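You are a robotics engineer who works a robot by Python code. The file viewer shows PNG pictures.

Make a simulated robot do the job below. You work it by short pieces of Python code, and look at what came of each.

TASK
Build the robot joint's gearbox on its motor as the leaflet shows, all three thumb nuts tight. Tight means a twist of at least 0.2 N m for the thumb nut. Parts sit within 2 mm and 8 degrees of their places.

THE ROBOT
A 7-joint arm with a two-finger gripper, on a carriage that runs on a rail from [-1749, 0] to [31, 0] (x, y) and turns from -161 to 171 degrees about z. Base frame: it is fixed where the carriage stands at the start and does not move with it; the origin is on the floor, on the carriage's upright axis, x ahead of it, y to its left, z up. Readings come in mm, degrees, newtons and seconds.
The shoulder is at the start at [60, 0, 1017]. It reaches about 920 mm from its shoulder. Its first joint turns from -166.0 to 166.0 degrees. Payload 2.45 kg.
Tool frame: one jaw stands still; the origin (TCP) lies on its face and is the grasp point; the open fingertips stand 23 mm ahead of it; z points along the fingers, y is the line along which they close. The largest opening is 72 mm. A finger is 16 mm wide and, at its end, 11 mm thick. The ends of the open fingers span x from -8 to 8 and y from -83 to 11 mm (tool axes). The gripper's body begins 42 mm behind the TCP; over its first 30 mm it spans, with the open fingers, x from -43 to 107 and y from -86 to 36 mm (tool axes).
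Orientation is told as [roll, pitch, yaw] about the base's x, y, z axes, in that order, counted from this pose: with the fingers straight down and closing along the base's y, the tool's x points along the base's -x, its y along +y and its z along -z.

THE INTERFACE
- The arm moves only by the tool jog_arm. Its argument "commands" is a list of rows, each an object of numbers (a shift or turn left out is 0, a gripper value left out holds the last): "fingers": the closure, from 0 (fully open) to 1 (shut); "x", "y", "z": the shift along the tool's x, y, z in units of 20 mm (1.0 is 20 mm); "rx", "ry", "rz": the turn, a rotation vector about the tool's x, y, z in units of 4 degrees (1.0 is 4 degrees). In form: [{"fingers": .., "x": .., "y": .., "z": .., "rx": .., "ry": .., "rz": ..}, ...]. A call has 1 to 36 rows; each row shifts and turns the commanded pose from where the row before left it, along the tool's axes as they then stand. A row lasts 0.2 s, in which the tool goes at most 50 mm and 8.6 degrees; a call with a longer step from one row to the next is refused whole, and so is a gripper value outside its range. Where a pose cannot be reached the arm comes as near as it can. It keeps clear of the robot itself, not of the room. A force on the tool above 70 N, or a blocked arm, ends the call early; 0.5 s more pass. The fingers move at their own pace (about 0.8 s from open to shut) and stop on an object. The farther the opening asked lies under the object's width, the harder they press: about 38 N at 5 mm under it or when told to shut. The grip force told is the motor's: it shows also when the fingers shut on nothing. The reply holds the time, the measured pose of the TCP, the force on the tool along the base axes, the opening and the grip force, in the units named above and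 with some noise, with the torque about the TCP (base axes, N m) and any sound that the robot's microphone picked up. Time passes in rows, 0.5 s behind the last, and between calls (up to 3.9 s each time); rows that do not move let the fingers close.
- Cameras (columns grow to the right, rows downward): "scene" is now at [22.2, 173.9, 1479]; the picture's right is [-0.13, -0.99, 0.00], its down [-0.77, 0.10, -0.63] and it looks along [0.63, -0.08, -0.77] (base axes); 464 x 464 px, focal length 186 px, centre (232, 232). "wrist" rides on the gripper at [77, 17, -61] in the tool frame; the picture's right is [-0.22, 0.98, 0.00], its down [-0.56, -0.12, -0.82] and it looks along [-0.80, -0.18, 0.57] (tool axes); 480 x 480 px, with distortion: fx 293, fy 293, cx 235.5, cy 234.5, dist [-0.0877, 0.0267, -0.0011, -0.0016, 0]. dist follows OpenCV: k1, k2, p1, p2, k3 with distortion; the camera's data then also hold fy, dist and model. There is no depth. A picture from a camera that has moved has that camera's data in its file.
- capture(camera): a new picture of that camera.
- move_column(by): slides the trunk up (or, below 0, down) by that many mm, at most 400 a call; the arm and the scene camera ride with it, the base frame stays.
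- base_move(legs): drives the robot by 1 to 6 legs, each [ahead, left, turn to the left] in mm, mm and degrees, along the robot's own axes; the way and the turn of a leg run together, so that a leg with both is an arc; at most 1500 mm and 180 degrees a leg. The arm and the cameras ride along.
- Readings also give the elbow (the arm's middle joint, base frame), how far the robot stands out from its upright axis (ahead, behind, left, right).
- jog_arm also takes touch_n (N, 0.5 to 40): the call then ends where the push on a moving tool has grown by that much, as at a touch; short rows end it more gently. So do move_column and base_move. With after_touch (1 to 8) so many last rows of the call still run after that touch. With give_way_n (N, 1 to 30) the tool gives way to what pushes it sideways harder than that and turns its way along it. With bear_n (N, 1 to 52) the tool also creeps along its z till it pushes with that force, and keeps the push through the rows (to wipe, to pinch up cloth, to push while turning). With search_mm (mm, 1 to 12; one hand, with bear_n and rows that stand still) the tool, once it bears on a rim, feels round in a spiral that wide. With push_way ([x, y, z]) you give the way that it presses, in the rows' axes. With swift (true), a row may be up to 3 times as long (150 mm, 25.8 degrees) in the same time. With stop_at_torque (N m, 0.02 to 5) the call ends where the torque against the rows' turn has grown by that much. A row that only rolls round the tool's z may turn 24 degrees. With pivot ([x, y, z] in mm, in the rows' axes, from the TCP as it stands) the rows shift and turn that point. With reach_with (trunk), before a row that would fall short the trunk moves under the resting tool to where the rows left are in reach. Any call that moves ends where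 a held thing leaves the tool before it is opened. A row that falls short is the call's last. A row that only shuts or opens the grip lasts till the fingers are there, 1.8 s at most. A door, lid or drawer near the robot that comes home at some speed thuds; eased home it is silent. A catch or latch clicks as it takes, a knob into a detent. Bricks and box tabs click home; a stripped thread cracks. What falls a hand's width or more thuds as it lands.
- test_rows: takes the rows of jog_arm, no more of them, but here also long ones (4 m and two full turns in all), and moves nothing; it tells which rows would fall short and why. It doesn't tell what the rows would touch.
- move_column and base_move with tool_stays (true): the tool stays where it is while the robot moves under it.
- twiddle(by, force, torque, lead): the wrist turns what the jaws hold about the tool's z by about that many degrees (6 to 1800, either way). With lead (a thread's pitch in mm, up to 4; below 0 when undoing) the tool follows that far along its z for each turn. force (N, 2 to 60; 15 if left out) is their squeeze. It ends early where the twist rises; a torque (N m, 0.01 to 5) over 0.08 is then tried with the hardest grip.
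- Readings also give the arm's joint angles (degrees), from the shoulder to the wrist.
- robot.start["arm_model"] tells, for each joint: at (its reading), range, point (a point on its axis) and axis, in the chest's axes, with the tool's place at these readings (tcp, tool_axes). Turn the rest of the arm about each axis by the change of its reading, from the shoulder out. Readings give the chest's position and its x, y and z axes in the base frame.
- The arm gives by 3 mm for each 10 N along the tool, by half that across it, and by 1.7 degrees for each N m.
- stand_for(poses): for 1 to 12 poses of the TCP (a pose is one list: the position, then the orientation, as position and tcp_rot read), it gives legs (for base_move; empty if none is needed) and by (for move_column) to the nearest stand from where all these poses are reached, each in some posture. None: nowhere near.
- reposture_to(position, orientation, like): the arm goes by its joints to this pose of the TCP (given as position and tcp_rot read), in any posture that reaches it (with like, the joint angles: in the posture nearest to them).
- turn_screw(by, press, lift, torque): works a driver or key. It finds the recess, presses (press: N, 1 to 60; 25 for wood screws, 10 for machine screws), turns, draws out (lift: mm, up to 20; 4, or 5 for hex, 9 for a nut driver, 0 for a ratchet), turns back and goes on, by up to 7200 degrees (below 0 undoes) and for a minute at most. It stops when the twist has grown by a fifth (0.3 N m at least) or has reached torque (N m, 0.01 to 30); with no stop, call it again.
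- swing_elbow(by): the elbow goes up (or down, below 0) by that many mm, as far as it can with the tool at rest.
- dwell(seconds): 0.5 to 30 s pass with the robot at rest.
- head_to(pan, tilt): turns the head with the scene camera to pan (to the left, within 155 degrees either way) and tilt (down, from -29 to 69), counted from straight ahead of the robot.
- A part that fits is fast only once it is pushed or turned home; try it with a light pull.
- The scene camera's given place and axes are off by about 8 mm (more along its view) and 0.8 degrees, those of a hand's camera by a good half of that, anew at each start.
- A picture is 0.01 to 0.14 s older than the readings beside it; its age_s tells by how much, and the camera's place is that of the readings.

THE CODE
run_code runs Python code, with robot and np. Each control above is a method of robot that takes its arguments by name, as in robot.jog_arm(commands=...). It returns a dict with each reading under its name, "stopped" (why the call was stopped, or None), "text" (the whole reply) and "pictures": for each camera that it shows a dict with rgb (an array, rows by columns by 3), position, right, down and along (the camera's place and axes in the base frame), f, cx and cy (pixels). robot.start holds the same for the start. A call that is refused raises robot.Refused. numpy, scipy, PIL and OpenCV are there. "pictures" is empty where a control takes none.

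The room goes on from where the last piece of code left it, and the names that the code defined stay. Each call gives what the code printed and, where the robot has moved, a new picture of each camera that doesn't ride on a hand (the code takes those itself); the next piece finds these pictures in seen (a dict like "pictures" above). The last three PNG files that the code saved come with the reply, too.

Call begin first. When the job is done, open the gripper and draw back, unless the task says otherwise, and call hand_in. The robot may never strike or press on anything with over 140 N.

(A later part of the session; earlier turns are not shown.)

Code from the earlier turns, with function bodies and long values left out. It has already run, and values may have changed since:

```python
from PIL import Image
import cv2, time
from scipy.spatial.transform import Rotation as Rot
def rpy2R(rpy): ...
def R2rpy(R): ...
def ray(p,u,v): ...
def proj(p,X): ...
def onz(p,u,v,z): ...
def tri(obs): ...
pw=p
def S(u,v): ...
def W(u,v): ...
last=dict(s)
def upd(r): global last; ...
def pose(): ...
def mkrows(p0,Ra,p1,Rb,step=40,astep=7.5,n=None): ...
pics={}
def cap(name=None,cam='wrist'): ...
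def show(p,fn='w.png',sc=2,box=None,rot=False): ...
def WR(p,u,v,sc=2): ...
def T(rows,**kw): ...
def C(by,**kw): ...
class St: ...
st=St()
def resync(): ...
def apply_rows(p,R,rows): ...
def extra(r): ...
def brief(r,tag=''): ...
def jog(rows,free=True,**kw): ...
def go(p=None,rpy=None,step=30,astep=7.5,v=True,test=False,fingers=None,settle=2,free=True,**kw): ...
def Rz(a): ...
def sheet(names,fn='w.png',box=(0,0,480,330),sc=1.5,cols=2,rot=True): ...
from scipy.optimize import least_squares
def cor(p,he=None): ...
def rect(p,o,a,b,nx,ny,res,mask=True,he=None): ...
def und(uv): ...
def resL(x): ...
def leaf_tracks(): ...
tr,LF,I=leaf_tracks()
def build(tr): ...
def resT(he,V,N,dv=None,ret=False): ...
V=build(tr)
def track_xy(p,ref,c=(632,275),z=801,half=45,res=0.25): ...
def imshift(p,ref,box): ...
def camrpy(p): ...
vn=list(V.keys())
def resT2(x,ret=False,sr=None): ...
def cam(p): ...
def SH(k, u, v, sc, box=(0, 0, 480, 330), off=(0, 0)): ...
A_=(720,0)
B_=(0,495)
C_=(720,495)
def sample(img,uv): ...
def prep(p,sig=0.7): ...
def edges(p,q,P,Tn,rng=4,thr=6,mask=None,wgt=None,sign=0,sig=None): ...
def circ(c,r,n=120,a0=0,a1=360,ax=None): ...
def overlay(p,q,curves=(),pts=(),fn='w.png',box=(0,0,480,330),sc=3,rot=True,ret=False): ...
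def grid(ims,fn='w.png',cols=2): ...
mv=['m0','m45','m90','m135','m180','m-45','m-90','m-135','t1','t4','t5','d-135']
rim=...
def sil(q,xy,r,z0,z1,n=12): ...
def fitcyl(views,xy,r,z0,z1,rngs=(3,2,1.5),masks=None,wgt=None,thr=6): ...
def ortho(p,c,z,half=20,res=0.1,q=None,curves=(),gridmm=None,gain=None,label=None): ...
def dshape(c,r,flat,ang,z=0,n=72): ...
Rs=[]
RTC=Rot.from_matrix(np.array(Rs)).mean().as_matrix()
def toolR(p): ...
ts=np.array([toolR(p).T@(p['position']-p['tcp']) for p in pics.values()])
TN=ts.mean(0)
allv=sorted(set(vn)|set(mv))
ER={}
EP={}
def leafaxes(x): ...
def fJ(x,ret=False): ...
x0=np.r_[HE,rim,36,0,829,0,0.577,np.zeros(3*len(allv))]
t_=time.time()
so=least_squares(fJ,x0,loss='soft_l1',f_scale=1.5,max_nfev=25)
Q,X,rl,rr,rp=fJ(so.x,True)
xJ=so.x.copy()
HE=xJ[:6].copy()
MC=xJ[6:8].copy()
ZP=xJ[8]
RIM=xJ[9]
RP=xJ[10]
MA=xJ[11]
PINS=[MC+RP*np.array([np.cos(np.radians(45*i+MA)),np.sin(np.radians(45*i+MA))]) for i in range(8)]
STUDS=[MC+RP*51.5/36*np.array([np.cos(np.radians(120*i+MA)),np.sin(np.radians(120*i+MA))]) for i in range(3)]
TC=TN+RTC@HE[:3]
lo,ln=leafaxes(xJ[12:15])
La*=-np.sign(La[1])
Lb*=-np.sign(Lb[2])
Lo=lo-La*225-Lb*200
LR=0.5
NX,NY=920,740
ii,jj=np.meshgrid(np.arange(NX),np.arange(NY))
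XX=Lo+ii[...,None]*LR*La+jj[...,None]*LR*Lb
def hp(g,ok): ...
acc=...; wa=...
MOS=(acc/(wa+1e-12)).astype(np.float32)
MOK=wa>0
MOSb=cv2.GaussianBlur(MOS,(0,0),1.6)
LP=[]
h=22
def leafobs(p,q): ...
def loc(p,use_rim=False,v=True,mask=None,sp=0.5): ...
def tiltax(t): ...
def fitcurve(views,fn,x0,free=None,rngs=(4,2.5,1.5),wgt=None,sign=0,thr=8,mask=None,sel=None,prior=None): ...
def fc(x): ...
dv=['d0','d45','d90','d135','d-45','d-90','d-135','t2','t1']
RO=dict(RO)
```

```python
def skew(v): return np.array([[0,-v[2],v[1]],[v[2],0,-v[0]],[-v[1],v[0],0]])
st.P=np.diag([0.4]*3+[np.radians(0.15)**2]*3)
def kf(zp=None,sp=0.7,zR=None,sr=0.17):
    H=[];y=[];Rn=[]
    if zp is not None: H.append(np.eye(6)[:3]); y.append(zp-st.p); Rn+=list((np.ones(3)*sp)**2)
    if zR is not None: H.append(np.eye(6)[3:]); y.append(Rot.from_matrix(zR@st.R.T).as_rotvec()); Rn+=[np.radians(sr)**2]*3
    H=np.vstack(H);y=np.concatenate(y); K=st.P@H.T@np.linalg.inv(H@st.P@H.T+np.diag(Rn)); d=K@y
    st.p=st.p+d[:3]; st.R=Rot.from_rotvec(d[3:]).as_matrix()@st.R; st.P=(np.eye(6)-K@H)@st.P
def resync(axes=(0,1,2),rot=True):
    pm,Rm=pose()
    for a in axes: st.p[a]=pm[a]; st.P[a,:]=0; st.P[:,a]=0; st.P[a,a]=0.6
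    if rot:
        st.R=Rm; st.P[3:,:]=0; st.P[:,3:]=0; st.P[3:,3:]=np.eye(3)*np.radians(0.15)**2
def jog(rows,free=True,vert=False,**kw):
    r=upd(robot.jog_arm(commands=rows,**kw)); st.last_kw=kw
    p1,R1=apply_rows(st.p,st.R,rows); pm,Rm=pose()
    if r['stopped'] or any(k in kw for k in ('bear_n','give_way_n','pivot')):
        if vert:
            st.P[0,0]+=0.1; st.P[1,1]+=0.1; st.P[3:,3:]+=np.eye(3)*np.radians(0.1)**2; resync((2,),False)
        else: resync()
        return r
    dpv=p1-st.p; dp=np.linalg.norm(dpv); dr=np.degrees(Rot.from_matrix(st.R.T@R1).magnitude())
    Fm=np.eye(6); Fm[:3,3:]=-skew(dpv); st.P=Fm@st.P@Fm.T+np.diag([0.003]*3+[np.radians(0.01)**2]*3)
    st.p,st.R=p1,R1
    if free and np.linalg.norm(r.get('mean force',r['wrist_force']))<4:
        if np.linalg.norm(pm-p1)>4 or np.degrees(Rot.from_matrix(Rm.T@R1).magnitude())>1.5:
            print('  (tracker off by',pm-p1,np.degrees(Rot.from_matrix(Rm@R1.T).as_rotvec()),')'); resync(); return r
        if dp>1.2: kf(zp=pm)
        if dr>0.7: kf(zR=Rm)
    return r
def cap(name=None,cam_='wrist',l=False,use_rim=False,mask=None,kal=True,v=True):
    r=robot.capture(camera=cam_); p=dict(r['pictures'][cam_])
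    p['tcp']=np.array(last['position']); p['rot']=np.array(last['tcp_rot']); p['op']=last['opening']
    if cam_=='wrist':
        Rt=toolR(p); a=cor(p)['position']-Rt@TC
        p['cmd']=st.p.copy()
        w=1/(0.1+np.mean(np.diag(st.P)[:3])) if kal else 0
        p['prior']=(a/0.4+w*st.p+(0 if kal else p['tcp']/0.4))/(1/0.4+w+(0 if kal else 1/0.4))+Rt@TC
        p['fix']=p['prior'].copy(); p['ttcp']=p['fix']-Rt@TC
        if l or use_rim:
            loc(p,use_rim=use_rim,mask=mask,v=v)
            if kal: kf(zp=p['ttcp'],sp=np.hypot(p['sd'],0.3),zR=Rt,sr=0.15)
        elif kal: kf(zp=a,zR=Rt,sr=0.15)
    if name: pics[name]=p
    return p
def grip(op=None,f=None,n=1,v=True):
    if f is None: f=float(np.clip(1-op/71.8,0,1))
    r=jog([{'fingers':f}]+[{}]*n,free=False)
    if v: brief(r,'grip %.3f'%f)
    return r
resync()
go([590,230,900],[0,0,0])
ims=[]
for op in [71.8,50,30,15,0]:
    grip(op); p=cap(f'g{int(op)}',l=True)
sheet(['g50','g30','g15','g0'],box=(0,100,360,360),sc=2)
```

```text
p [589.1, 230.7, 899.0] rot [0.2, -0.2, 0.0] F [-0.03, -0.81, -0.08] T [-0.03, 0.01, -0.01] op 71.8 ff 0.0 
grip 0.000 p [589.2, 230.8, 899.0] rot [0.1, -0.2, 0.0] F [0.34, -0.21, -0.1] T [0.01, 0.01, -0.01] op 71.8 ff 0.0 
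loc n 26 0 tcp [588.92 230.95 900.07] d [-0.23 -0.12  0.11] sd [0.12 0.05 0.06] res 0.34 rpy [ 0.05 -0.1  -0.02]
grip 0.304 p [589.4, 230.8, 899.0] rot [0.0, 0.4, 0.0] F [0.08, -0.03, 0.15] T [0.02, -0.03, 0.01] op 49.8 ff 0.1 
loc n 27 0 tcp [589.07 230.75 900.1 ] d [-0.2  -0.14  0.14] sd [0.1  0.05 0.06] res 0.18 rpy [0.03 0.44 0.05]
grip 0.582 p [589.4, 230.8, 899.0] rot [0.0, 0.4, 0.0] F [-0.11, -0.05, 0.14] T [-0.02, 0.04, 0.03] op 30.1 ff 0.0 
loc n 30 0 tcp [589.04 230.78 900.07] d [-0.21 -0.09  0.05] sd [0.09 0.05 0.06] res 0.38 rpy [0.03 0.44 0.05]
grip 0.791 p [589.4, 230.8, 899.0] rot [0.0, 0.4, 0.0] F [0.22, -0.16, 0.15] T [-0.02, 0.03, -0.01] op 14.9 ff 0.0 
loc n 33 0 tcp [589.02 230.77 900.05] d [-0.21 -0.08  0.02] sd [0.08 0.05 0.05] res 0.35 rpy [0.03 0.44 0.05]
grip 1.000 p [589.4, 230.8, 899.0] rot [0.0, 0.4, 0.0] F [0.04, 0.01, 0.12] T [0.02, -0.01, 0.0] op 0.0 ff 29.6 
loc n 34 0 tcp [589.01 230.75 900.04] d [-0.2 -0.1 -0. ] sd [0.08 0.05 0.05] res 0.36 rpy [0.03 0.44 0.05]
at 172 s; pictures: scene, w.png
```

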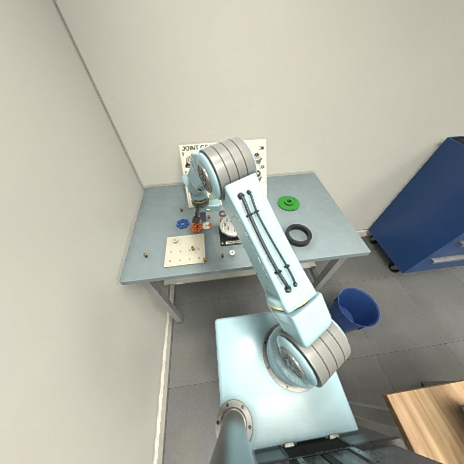

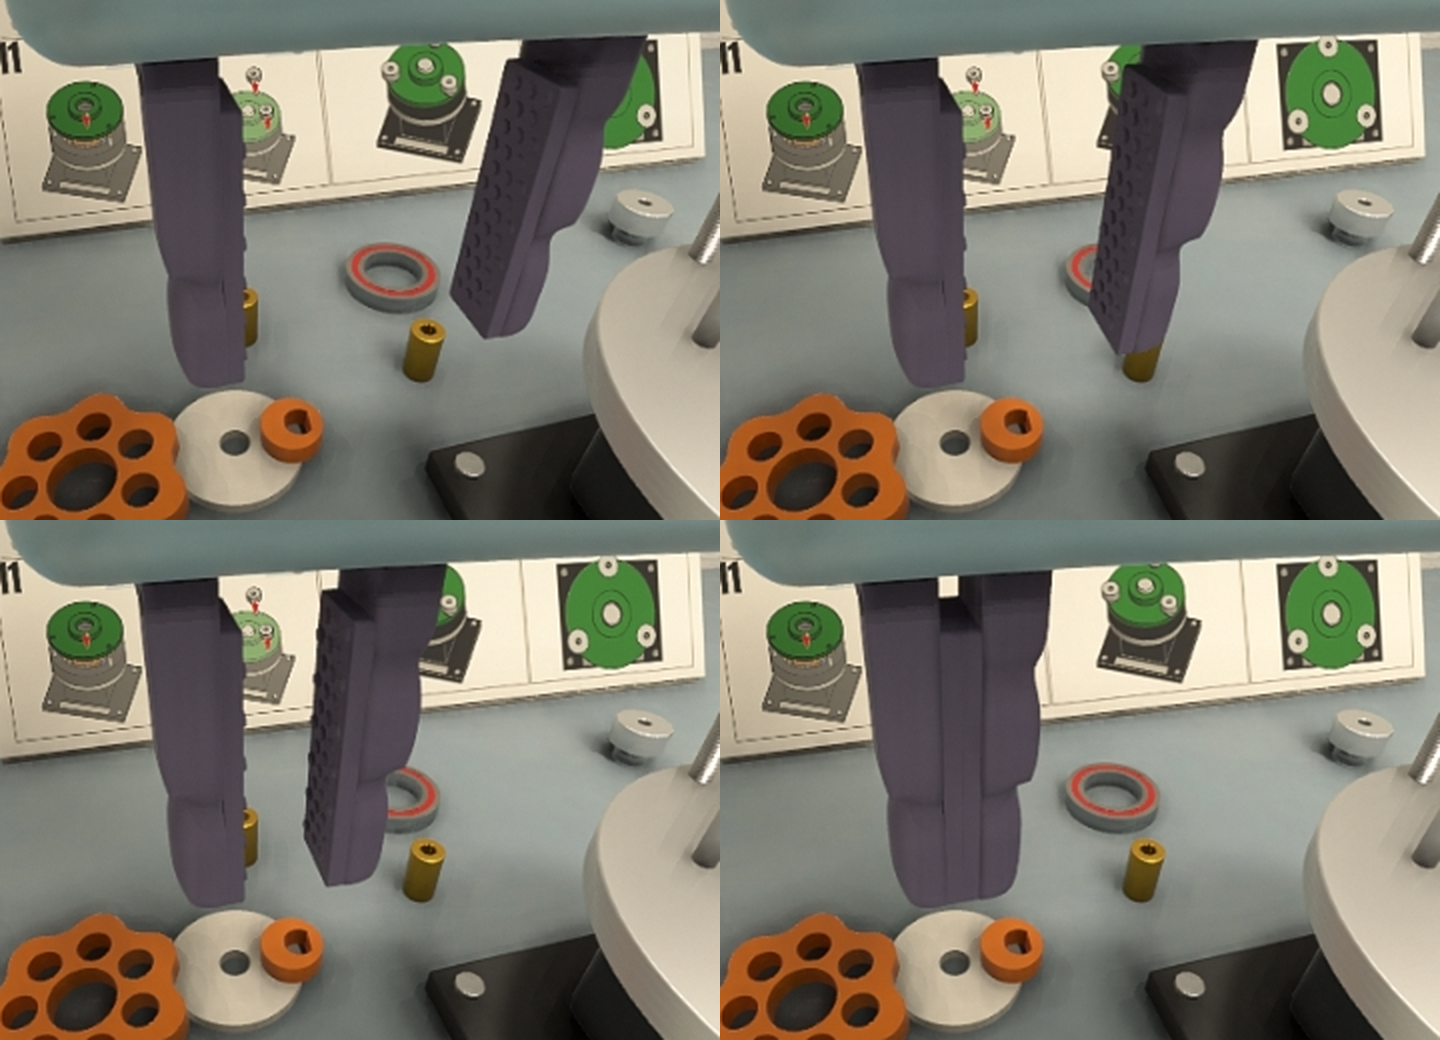

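```python
def toolcam(dy=0):
    R2=RTC@Rot.from_rotvec(np.radians(HE[3:6])).as_matrix()
    q={k:pw[k] for k in ('f','fy','cx','cy','dist')}; q['position']=TC+[0,dy,0]; q['right'],q['down'],q['along']=R2.T; return q
def TP(op,u,v,sc=2,box=(0,100,360,360)): return (toolcam(op),box[2]-(u+.5)/sc-.5,box[3]-(v+.5)/sc-.5)
print('far',tri([TP(49.8,451,294),TP(30.1,370,311),TP(14.9,305,323),TP(71.8,1158,330,3,(0,0,480,330))]))
print('near',tri([TP(49.8,488,337),TP(30.1,398,353),TP(14.9,326,365),TP(71.8,1222,393,3,(0,0,480,330))]))
print('top near',tri([TP(49.8,551,84),TP(30.1,1159-720,98),TP(14.9,351,630-520)]))
print('top far',tri([TP(49.8,507,59),TP(30.1,1133-720,67),TP(14.9,323,592-520)]))
grip(71.8)
def tpad(op): 
    return [np.array([[8,y,23],[-8,y,23],[-8,y,-23],[8,y,-23]],float) for y in (0,-op)]
overlay(pics['g15'],toolcam(),tpad(14.9),box=(150,130,330,340),sc=5,fn='w0.png')
for i,(P_,yaw) in enumerate([([600,235,880],0),([606,258,880],-40),([620,210,885],40)]):
    go(P_,[0,0,yaw]); cap(f'e{i}',l=True)
sheet(['e0','e1','e2'],'w1.png')
```

```text
far (array([-7.06, -0.91, 21.44]), [0.53, 0.44, 0.8, 0.76])
near (array([ 8.22, -0.61, 20.08]), [0.39, 0.13, 0.16, 0.29])
top near (array([  4.89,  -1.19, -31.56]), [0.91, 0.37, 0.87])
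top far (array([ -8.06,  -1.82, -32.37]), [0.43, 0.7, 0.34])
grip 0.000 p [589.4, 230.8, 899.0] rot [0.0, 0.4, 0.0] F [-0.09, -0.02, -0.13] T [-0.02, 0.02, -0.03] op 72.1 ff 0.0 
 p [601.1, 235.4, 880.1] rot [0.0, 0.0, -0.1] F [0.23, 0.17, -0.26] T [-0.02, -0.02, 0.03] op 72.1 ff 0.1 
loc n 17 0 tcp [600.11 235.21 879.04] d [ 0.07  0.29 -0.68] sd [0.17 0.08 0.08] res 0.25 rpy [-0.03 -0.1  -0.05]
 p [607.2, 258.4, 880.1] rot [0.1, -0.1, -40.1] F [0.34, 0.0, 0.14] T [-0.01, 0.01, -0.01] op 72.1 ff 0.0 
loc n 34 0 tcp [606.37 257.61 879.99] d [ 0.41 -0.25  0.15] sd [0.12 0.06 0.04] res 0.31 rpy [ -0.    -0.07 -40.14]
 p [621.3, 210.1, 884.8] rot [0.1, 0.1, 40.1] F [0.33, 0.34, 0.01] T [0.0, 0.0, -0.05] op 72.1 ff 0.0 
loc n 19 0 tcp [620.74 209.27 885.51] d [ 0.4  -0.35  0.31] sd [0.21 0.05 0.1 ] res 0.24 rpy [ 0.05  0.09 40.15]
at 178 s; pictures: scene, w0.png, w1.png
```

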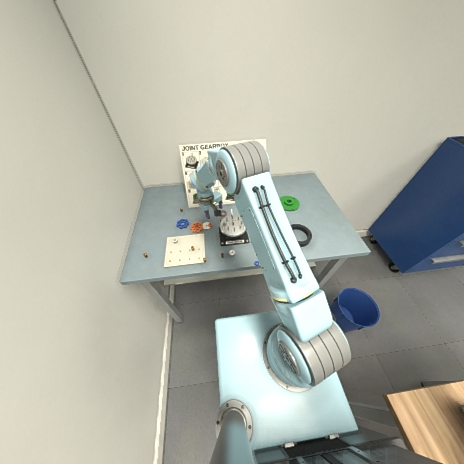

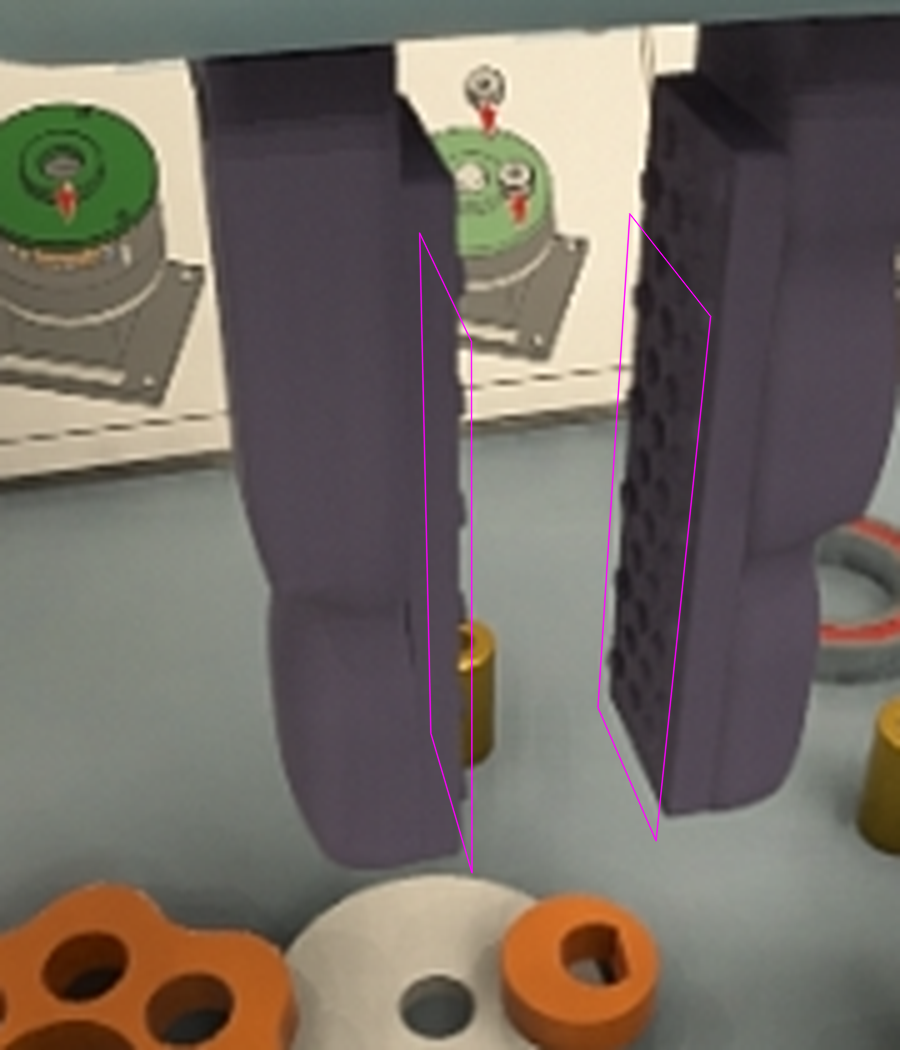

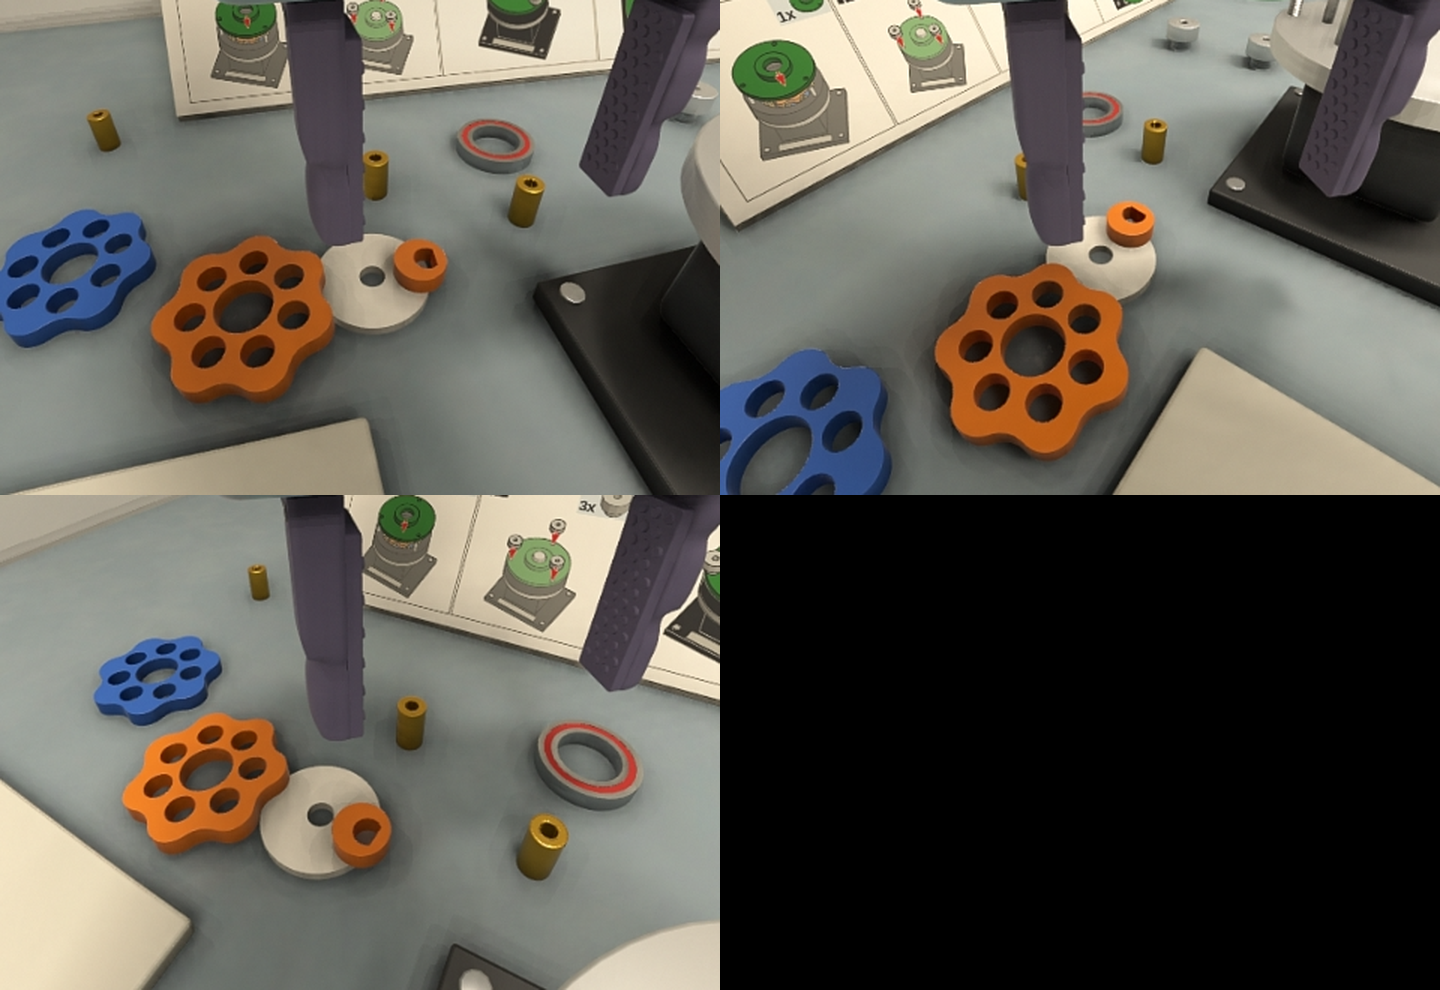

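```python
def cyc(phi,e,rr,R=None,n=140):
    R=R or RP; t=np.linspace(0,2*np.pi,n,endpoint=False)
    def c(t):
        P=R*np.exp(1j*t)-e*np.exp(8j*t); T_=1j*R*np.exp(1j*t)-8j*e*np.exp(8j*t); T_=T_/abs(T_)
        return (P+1j*T_*rr)*np.exp(1j*np.radians(phi))
    P=c(t); T_=c(t+1e-4)-P; return P,T_/abs(T_)
def to3(P,T_,c,tilt=(0,0)):
    e1,e2,n=tiltax(tilt); return np.array(c)+P.real[:,None]*e1+P.imag[:,None]*e2, T_.real[:,None]*e1+T_.imag[:,None]*e2
def disc2(phi,e,rr,rc,Rh,rh,hoff):
    P,T_=cyc(phi,e,rr); Ps=[P];Ts=[T_]
    a=np.exp(1j*np.linspace(0,2*np.pi,36,endpoint=False)); Ps.append(rc*a);Ts.append(-1j*a)
    a=np.exp(1j*np.linspace(0,2*np.pi,18,endpoint=False))
    for k in range(7): Ps.append(Rh*np.exp(1j*np.radians(phi+hoff+k*360/7))+rh*a);Ts.append(-1j*a)
    return np.concatenate(Ps),np.concatenate(Ts)
def fdisc(x): # cx cy z phi tx ty e rr rc Rh rh hoff
    return to3(*disc2(x[3],*x[6:12]),x[:3],x[4:6])
def split(P): return [P[:140],P[140:176]]+[P[176+18*k:194+18*k] for k in range(7)]
grid([ortho('e0',(614,273),811,40,0.15,gridmm=10),ortho('d135',(649,342),809.5,40,0.15,gridmm=10),ortho('e0',(619,208),813.5,16,0.06,gridmm=5),ortho('e2',(619,208),813.5,16,0.06,gridmm=5)])
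```

```text
at 178 s; pictures: w.png
```

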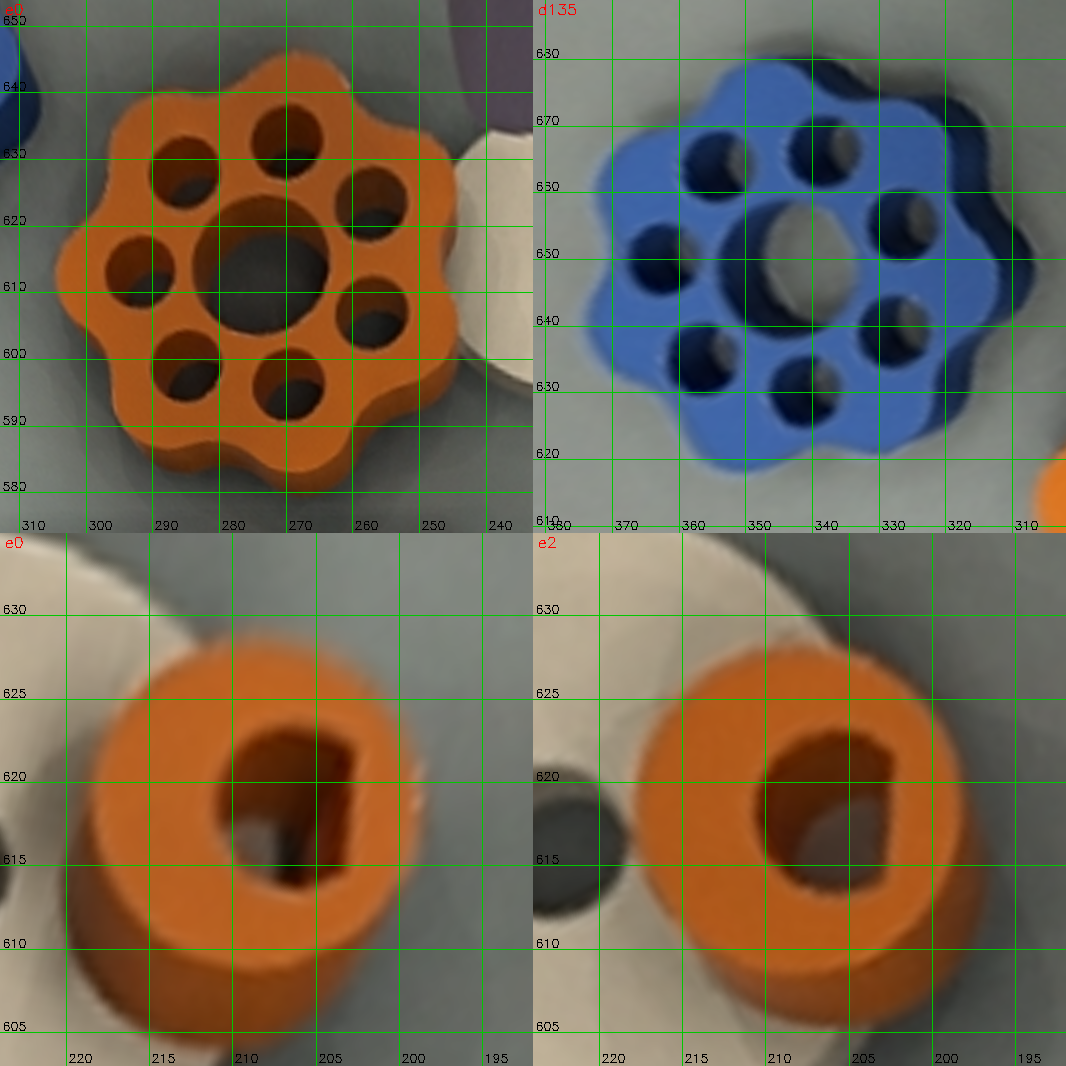

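```python
ev=['e0','e1','e2','d0','d45','d-45','d-90','t2','t1']
xo=fitcurve(ev,fdisc,[613.8,273.6,811,-90,0,0,2,6.2,10.2,18.5,5.3,25.714],free=range(11),rngs=(3,2,1.5)); print('odisc',xo); xo=xo[0]
xb=fitcurve(['e0','e2','d0','d45','d-45','d135','t2','t4'],fdisc,[648.8,342,809.5,88,0,0,2,6.2,10.2,18.5,5.3,0],free=[0,1,2,3,6,7,8,9,10,11],rngs=(3,2,1.5)); print('bdisc',xb); xb=xb[0]
def cam2(ang,ro,ri,fl,ecc):
    # origin = hole axis; ang = direction of the flat's normal; ecc>0: body offset toward the flat
    a=np.exp(1j*np.linspace(0,2*np.pi,40,endpoint=False)); Ps=[ecc+ro*a];Ts=[1j*a]
    a0=np.arccos(fl/ri); a=np.exp(1j*np.linspace(a0+0.2,2*np.pi-a0-0.2,20)); Ps.append(ri*a);Ts.append(-1j*a)
    Ps.append(fl+1j*np.linspace(-.72,.72,8)*ri*np.sin(a0));Ts.append(-1j*np.ones(8))
    r_=np.exp(1j*np.radians(ang)); return np.concatenate(Ps)*r_,np.concatenate(Ts)*r_
def fcam(x): return to3(*cam2(x[3],*x[6:10]),x[:3],x[4:6]) # cx cy z ang tx ty ro ri flat ecc
xc=fitcurve(ev,fcam,[618.3,206,813.5,-95,0,0,9.9,4.9,3.3,-2.2],free=[0,1,2,3,6,7,8,9],rngs=(2,1.5,1.5)); print('ocam',xc); xc=xc[0]
print('washer out',fitcurve(ev,fc,[621.4,226,805.5,22]))
print('washer hole',fitcurve(ev,fc,[621.4,226,805.5,5]))
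ims=[overlay(pics[k],cam(k),split(fdisc(xo)[0])+split(fdisc(xb)[0])+[fcam(xc)[0][:40],fcam(xc)[0][40:]],box=(100,30,480,220),sc=3.5,ret=True) for k in ['e0','e2']]
grid(ims,cols=1)
```

```text
odisc (array([613.61, 273.73, 811.46, -89.51,  -0.01,   0.07,   2.42,   6.71,  10.4 ,  18.48,   5.37,  25.71]), 0.2, 2688)
bdisc (array([648.64, 342.37, 809.09,  85.37,   0.  ,   0.  ,   2.38,   6.67,  10.39,  18.49,   5.33,  -0.06]), 0.26, 2122)
ocam (array([618.48, 205.9 , 813.31, -94.71,   0.  ,   0.  ,   9.84,   4.8 ,   3.07,  -2.55]), 0.21, 541)
washer out (array([620.79, 226.35, 805.47,  21.97]), 0.28, 306)
washer hole (array([620.77, 226.42, 805.5 ,   4.79]), 0.15, 392)
at 178 s; pictures: w.png
```

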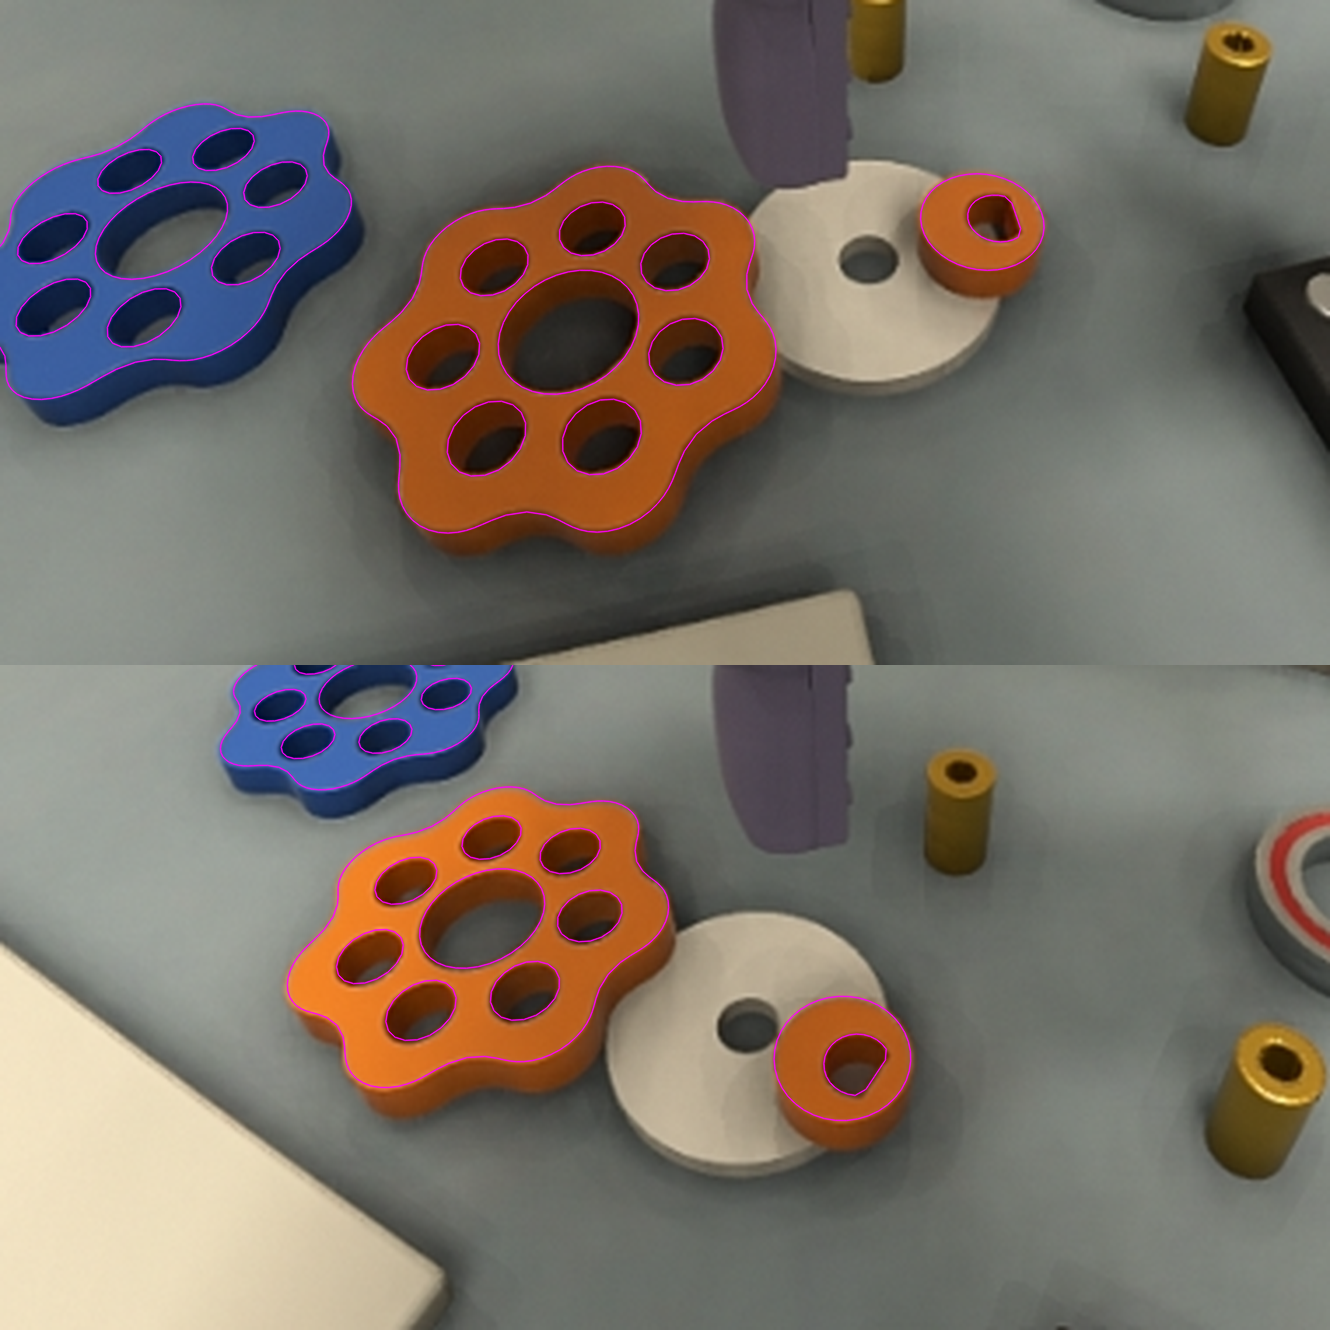

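```python
ZT=801.5
OB={'motor':(*MC,58,ZP+1),'mbase1':(MC[0]+30,MC[1]+40,36,811),'mbase2':(MC[0]-30,MC[1]+40,36,811),'mbase3':(MC[0]+30,MC[1]-40,36,811),'mbase4':(MC[0]-30,MC[1]-40,36,811),'shaft':(*MC,4.5,904)}
for i in range(8): OB[f'pin{i}']=(*PINS[i],2.5,900)
for i in range(3): OB[f'stud{i}']=(*STUDS[i],3,925)
for k in 'ABCDEFGH': OB['r'+k]=(*RO['r'+k][:2],6,RO['r'+k][2]+1)
for k in ['n1','n2','n3']: OB[k]=(*RO[k][:2],13.5,823)
OB.update(bearing=(690.5,141.6,18.5,810),carrier=(565.5,-57.4,25,845),lid=(720.5,-216.4,58,819),ring=(497.7,-185.3,58,827),
 ocam=(618.7,208.4,10,813.5),odisc=(613.6,273.7,32,814),bdisc=(648.6,342.4,32,809.5),bcam=(385.6,30.4,10,810),washer=(620.8,226.4,22,805.5),post=(545,380,12,830))
def clearance(p,yaw,op,skip=(),top=3):
    boxes=[('fix',-8,8,0,11,23),('fix2',-9,9,0,15,5),('mov',-8,8,-op-11,-op,23),('mov2',-9,9,-op-15,-op,5),('body',-43,45,-86,36,-42),('cam',45,107,-15,45,-40)]
    R=rpy2R([0,0,yaw]); out=[]
    for k,(x,y,r,zt) in OB.items():
        if k in skip: continue
        l=R.T@np.array([x-p[0],y-p[1],0])
        for nm,x0,x1,y0,y1,zl in boxes:
            dz=p[2]-zl-zt
            dx=max(x0-l[0],0,l[0]-x1);dy=max(y0-l[1],0,l[1]-y1); dh=np.hypot(dx,dy)-r
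            out.append((round(float(max(dh,dz) if min(dh,dz)<0 else np.hypot(dh,dz)),1),k,nm))
    for nm,x0,x1,y0,y1,zl in boxes:
        out.append((round(float(min((np.array(p)+R@[a,b,zl]-lo)@ln for a in (x0,x1) for b in (y0,y1))),1),'leaflet',nm))
    return sorted(out)[:top]
def tcp_for(c,yaw,off,z):
    "TCP such that point c lies at tool (0,-off)"
    return np.array([*(np.array(c[:2])+(Rz(yaw)@[0,off,0])[:2]),z])
go([640,300,900],[0,0,0]); grip(20)
go([700,290,850],[0,0,0])
print(clearance([700,290,824],0,20))
go([700,290,830]); p=cap('touch0',l=True)
r=go([None,None,820],step=1,touch_n=2,vert=True,settle=0); print(r['text'])
r=upd(robot.dwell(seconds=0.5)); brief(r); p=cap('touch1',l=True)
```

```text
p [640.0, 299.9, 900.5] rot [0.0, 0.1, 0.1] F [-0.05, 0.38, 0.16] T [0.01, -0.03, -0.04] op 72.1 ff 0.2 
grip 0.721 p [640.1, 299.7, 900.7] rot [0.0, 0.1, 0.1] F [-0.18, 0.14, 0.25] T [0.03, 0.01, -0.02] op 20.2 ff 0.0 
 p [700.7, 289.9, 850.2] rot [0.0, 0.1, 0.1] F [0.44, 0.77, -0.23] T [0.0, 0.01, 0.01] op 20.2 ff 0.1 
[(26.3, 'bdisc', 'fix2'), (28.0, 'bdisc', 'fix'), (39.9, 'rB', 'mov2')]
 p [700.3, 290.3, 829.4] rot [0.0, 0.1, 0.1] F [0.52, 0.28, -0.21] T [0.01, 0.02, 0.0] op 20.2 ff 0.0 
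loc n 3 0 tcp [700.   289.31 829.82] d [-0.05 -0.84 -0.05] sd [0.25 0.18 0.13] res 0.35 rpy [-0.08  0.15  0.12]
 p [700.5, 291.0, 823.6] rot [0.0, 0.1, 0.1] F [0.1, -0.1, -0.6] T [0.01, 0.02, -0.01] op 20.2 ff 0.1 stopped in row 10: the force on the tool changed by as much as was asked; the commanded pose now lies on the row's line, as far along as the tool got
t: 185.6
position: [700.5, 291.0, 823.6]
tcp_rot: [0.0, 0.1, 0.1]
wrist_force: [0.1, -0.1, -0.6]
torque: [0.01, 0.02, -0.01]
opening: 20.2
finger_force: 0.1
joint angles: [-26.5, 71.1, -6.3, 45.0, -14.6, 75.7, 0.2]
elbow: [420.3, 173.8, 1111.6]
joints allow a turn about the tool's z of: [200.0, -190.0]
trunk travel left (down, up): [-500.0, 90.0]
robot x, y, heading: [1.1, -0.5, -0.1]
stands out: [754.0, 1959.0, 349.0, 218.0]
chest position: [-0.6, -0.5, 1017.8]
chest axes: [[1.0, 0.0, 0.0], [0.0, 1.0, 0.0], [0.0, 0.0, 1.0]]
head pan, tilt: [-7.4, 50.8]
stopped in row 10: the force on the tool changed by as much as was asked; the commanded pose now lies on the row's line, as far along as the tool got
 p [700.4, 289.4, 823.1] rot [0.0, 0.1, 0.1] F [-0.15, 0.33, 0.36] T [0.02, -0.04, 0.03] op 20.2 ff 0.2 
loc n 2 0 tcp [699.91 290.16 823.95] d [-0.21  0.22 -0.22] sd [0.37 0.34 0.22] res 1.07 rpy [0.04 0.08 0.13]
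at 186 s; pictures: scene
```

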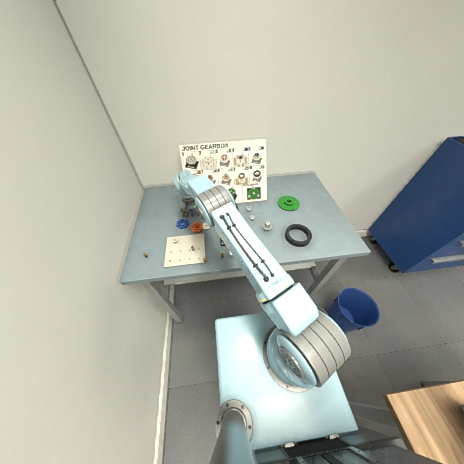

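```python
for i in range(3):
    r=jog([{'z':0.04},{},{},{},{}],free=False); brief(r); p=cap(l=True,kal=False)
    if r['mean force'][2]>5: break
show(p,'w.png',rot=True)
go([None,None,850])
```

```text
p [700.3, 289.6, 823.1] rot [0.0, 0.0, 0.1] F [-0.22, 0.16, 2.06] T [0.01, -0.02, -0.02] op 20.2 ff 0.0 
loc n 2 0 tcp [699.59 289.79 823.66] d [-0.6  -0.08 -0.3 ] sd [0.43 0.37 0.23] res 1.38 rpy [0.06 0.03 0.14]
 p [700.3, 289.6, 823.1] rot [0.0, 0.0, 0.1] F [-0.05, 0.23, 2.74] T [-0.01, -0.04, -0.02] op 20.2 ff 0.0 
loc n 2 0 tcp [699.59 289.79 823.65] d [-0.6  -0.07 -0.31] sd [0.43 0.37 0.23] res 1.43 rpy [0.06 0.03 0.14]
 p [700.3, 289.6, 823.1] rot [0.0, 0.0, 0.1] F [-0.22, -0.08, 4.25] T [0.02, -0.05, 0.02] op 20.2 ff 0.0 
loc n 2 0 tcp [699.6  289.77 823.65] d [-0.62 -0.09 -0.29] sd [0.43 0.37 0.23] res 1.32 rpy [ 0.06 -0.01  0.14]
 p [700.8, 288.7, 848.6] rot [0.0, 0.1, 0.1] F [-0.11, -0.1, 0.42] T [0.02, 0.02, 0.01] op 20.2 ff 0.0
at 190 s; pictures: scene, w.png
```

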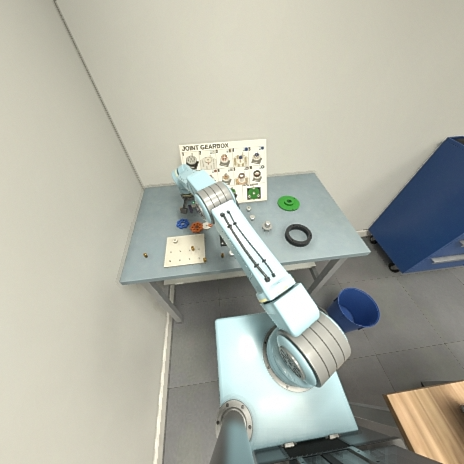

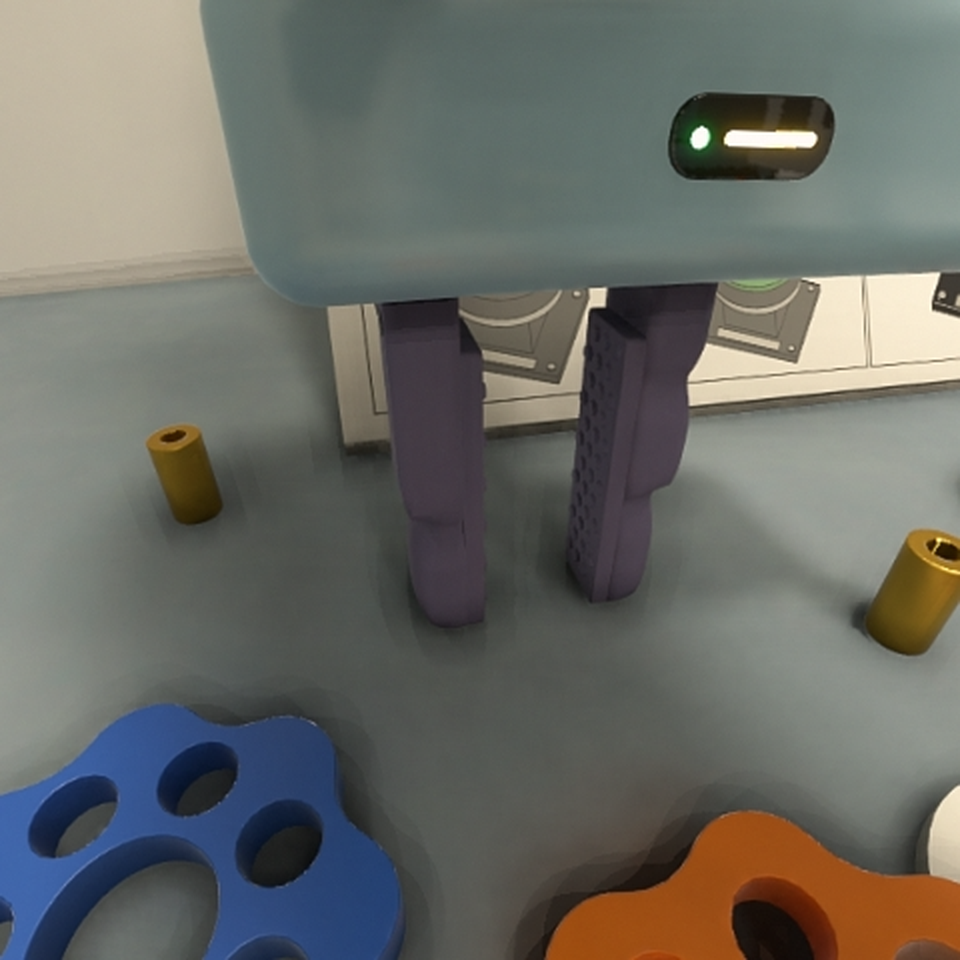

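```python
TIP=22.2
oc=xc[:2]+xc[9]*np.array([np.cos(np.radians(xc[3])),np.sin(np.radians(xc[3]))]); print(oc)
for yaw in [-90,-110,-125,-140,-155,-170]:
    print(yaw,clearance(tcp_for(oc,yaw,11.5,828.6),yaw,27,skip=('ocam','washer')))
go([680,270,900],[0,0,-20]); grip(27)
yaw=-135
go([650,240,910],[0,0,yaw],test=True)
go([650,240,910],[0,0,yaw])
go(tcp_for(oc,yaw,11.5,850)); p=cap('oc1',use_rim=True)
show(p,'w.png',rot=True); print(last['joint angles'])
```

```text
[618.69 208.45]
-90 [(2.9, 'motor', 'body'), (21.0, 'rB', 'fix2'), (22.2, 'mbase1', 'mov')]
-110 [(19.6, 'odisc', 'mov'), (20.1, 'rB', 'fix2'), (20.9, 'odisc', 'mov2')]
-125 [(13.1, 'odisc', 'mov'), (14.6, 'odisc', 'mov2'), (23.4, 'rB', 'fix2')]
-140 [(8.2, 'odisc', 'mov'), (10.8, 'odisc', 'mov2'), (21.5, 'motor', 'body')]
-155 [(5.9, 'odisc', 'mov'), (9.8, 'odisc', 'mov2'), (10.7, 'motor', 'body')]
-170 [(4.9, 'motor', 'body'), (6.6, 'odisc', 'mov'), (10.0, 'odisc', 'mov2')]
 p [681.7, 269.3, 900.0] rot [0.0, -0.1, -20.3] F [0.1, 0.23, 0.29] T [0.02, -0.02, -0.04] op 20.2 ff 0.1 
grip 0.624 p [681.8, 269.3, 899.9] rot [0.0, -0.1, -20.3] F [0.17, -0.14, -0.24] T [0.03, 0.01, -0.02] op 26.6 ff 0.1 
every row is in reach
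 p [649.6, 240.6, 910.5] rot [0.2, 0.0, -135.0] F [-0.11, -0.19, 0.02] T [-0.01, -0.04, 0.03] op 26.6 ff 0.1 
 p [627.7, 201.8, 848.9] rot [0.2, 0.0, -134.9] F [-0.08, 0.32, 0.16] T [-0.01, 0.01, 0.02] op 26.6 ff 0.1 
loc n 0 43 tcp [626.4  200.39 849.73] d [-0.83  0.25 -0.04] sd [0.3  0.49 0.12] res 0.24 rpy [   0.25   -0.1  -134.8 ]
[-40.5, 58.4, -37.2, 82.5, 23.4, 61.6, 110.1]
at 197 s; pictures: scene, w.png
```

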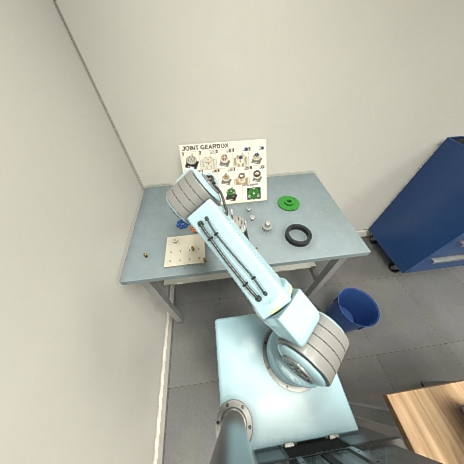

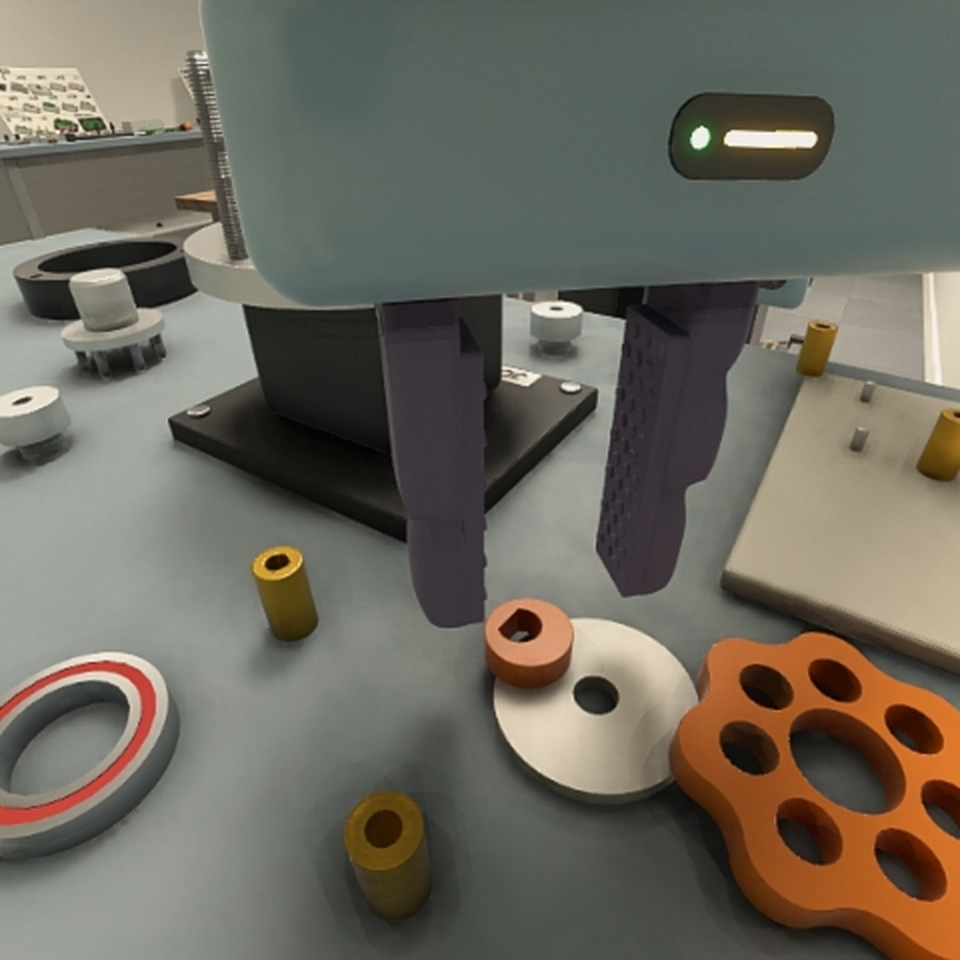

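```python
def rel(p,X): return toolR(p).T@(np.array(X)-p['ttcp'])
def gmask(op,extra_=()):
    m=np.zeros((480,480),np.uint8); q=toolcam()
    for y0,y1 in ((-1,16),(-op-16,-op+1)):
        P=np.array([[x,y,z] for x in (-9,9) for y in (y0,y1) for z in (-45,0,23.5)],float)
        cv2.fillConvexPoly(m,cv2.convexHull(np.round(proj(q,P)).astype(np.int32)),1)
    cv2.fillPoly(m,[np.array([(0,335),(340,320),(385,479),(0,479)])],1)
    return m
def camc(x): return x[:2]+x[9]*np.array([np.cos(np.radians(x[3])),np.sin(np.radians(x[3]))])
x1=fitcurve([p],fcam,xc,free=[0,1,3],rngs=(4,2,1.5),mask=gmask(27)); print(x1); x1=x1[0]
print(rel(p,[*camc(x1),813.3]),st.p)
r=go(tcp_for(camc(x1),yaw,11.3,828.8),step=5,touch_n=3,vert=True)
p=cap('oc2'); x2=fitcurve([p],fcam,x1,free=[0,1,3],rngs=(4,2,1.5),mask=gmask(27)); print(x2,rel(p,[*camc(x2[0]),813.3]))
show(p,'w.png',rot=True,box=(120,100,360,300),sc=4)
```

```text
(array([617.43, 204.82, 813.31, -94.41,   0.  ,   0.  ,   9.84,   4.8 ,   3.07,  -2.55]), 0.26, 62)
[ -1.18 -11.3   36.38] [626.82 200.46 849.8 ]
 p [626.5, 200.1, 828.4] rot [0.2, 0.0, -134.9] F [0.0, -0.45, 0.22] T [-0.02, -0.01, -0.01] op 26.6 ff 0.0 
(array([617.37, 204.67, 813.31, -96.16,   0.  ,   0.  ,   9.84,   4.8 ,   3.07,  -2.55]), 0.21, 61) [ -0.21 -11.83  15.22]
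at 199 s; pictures: scene, w.png
```

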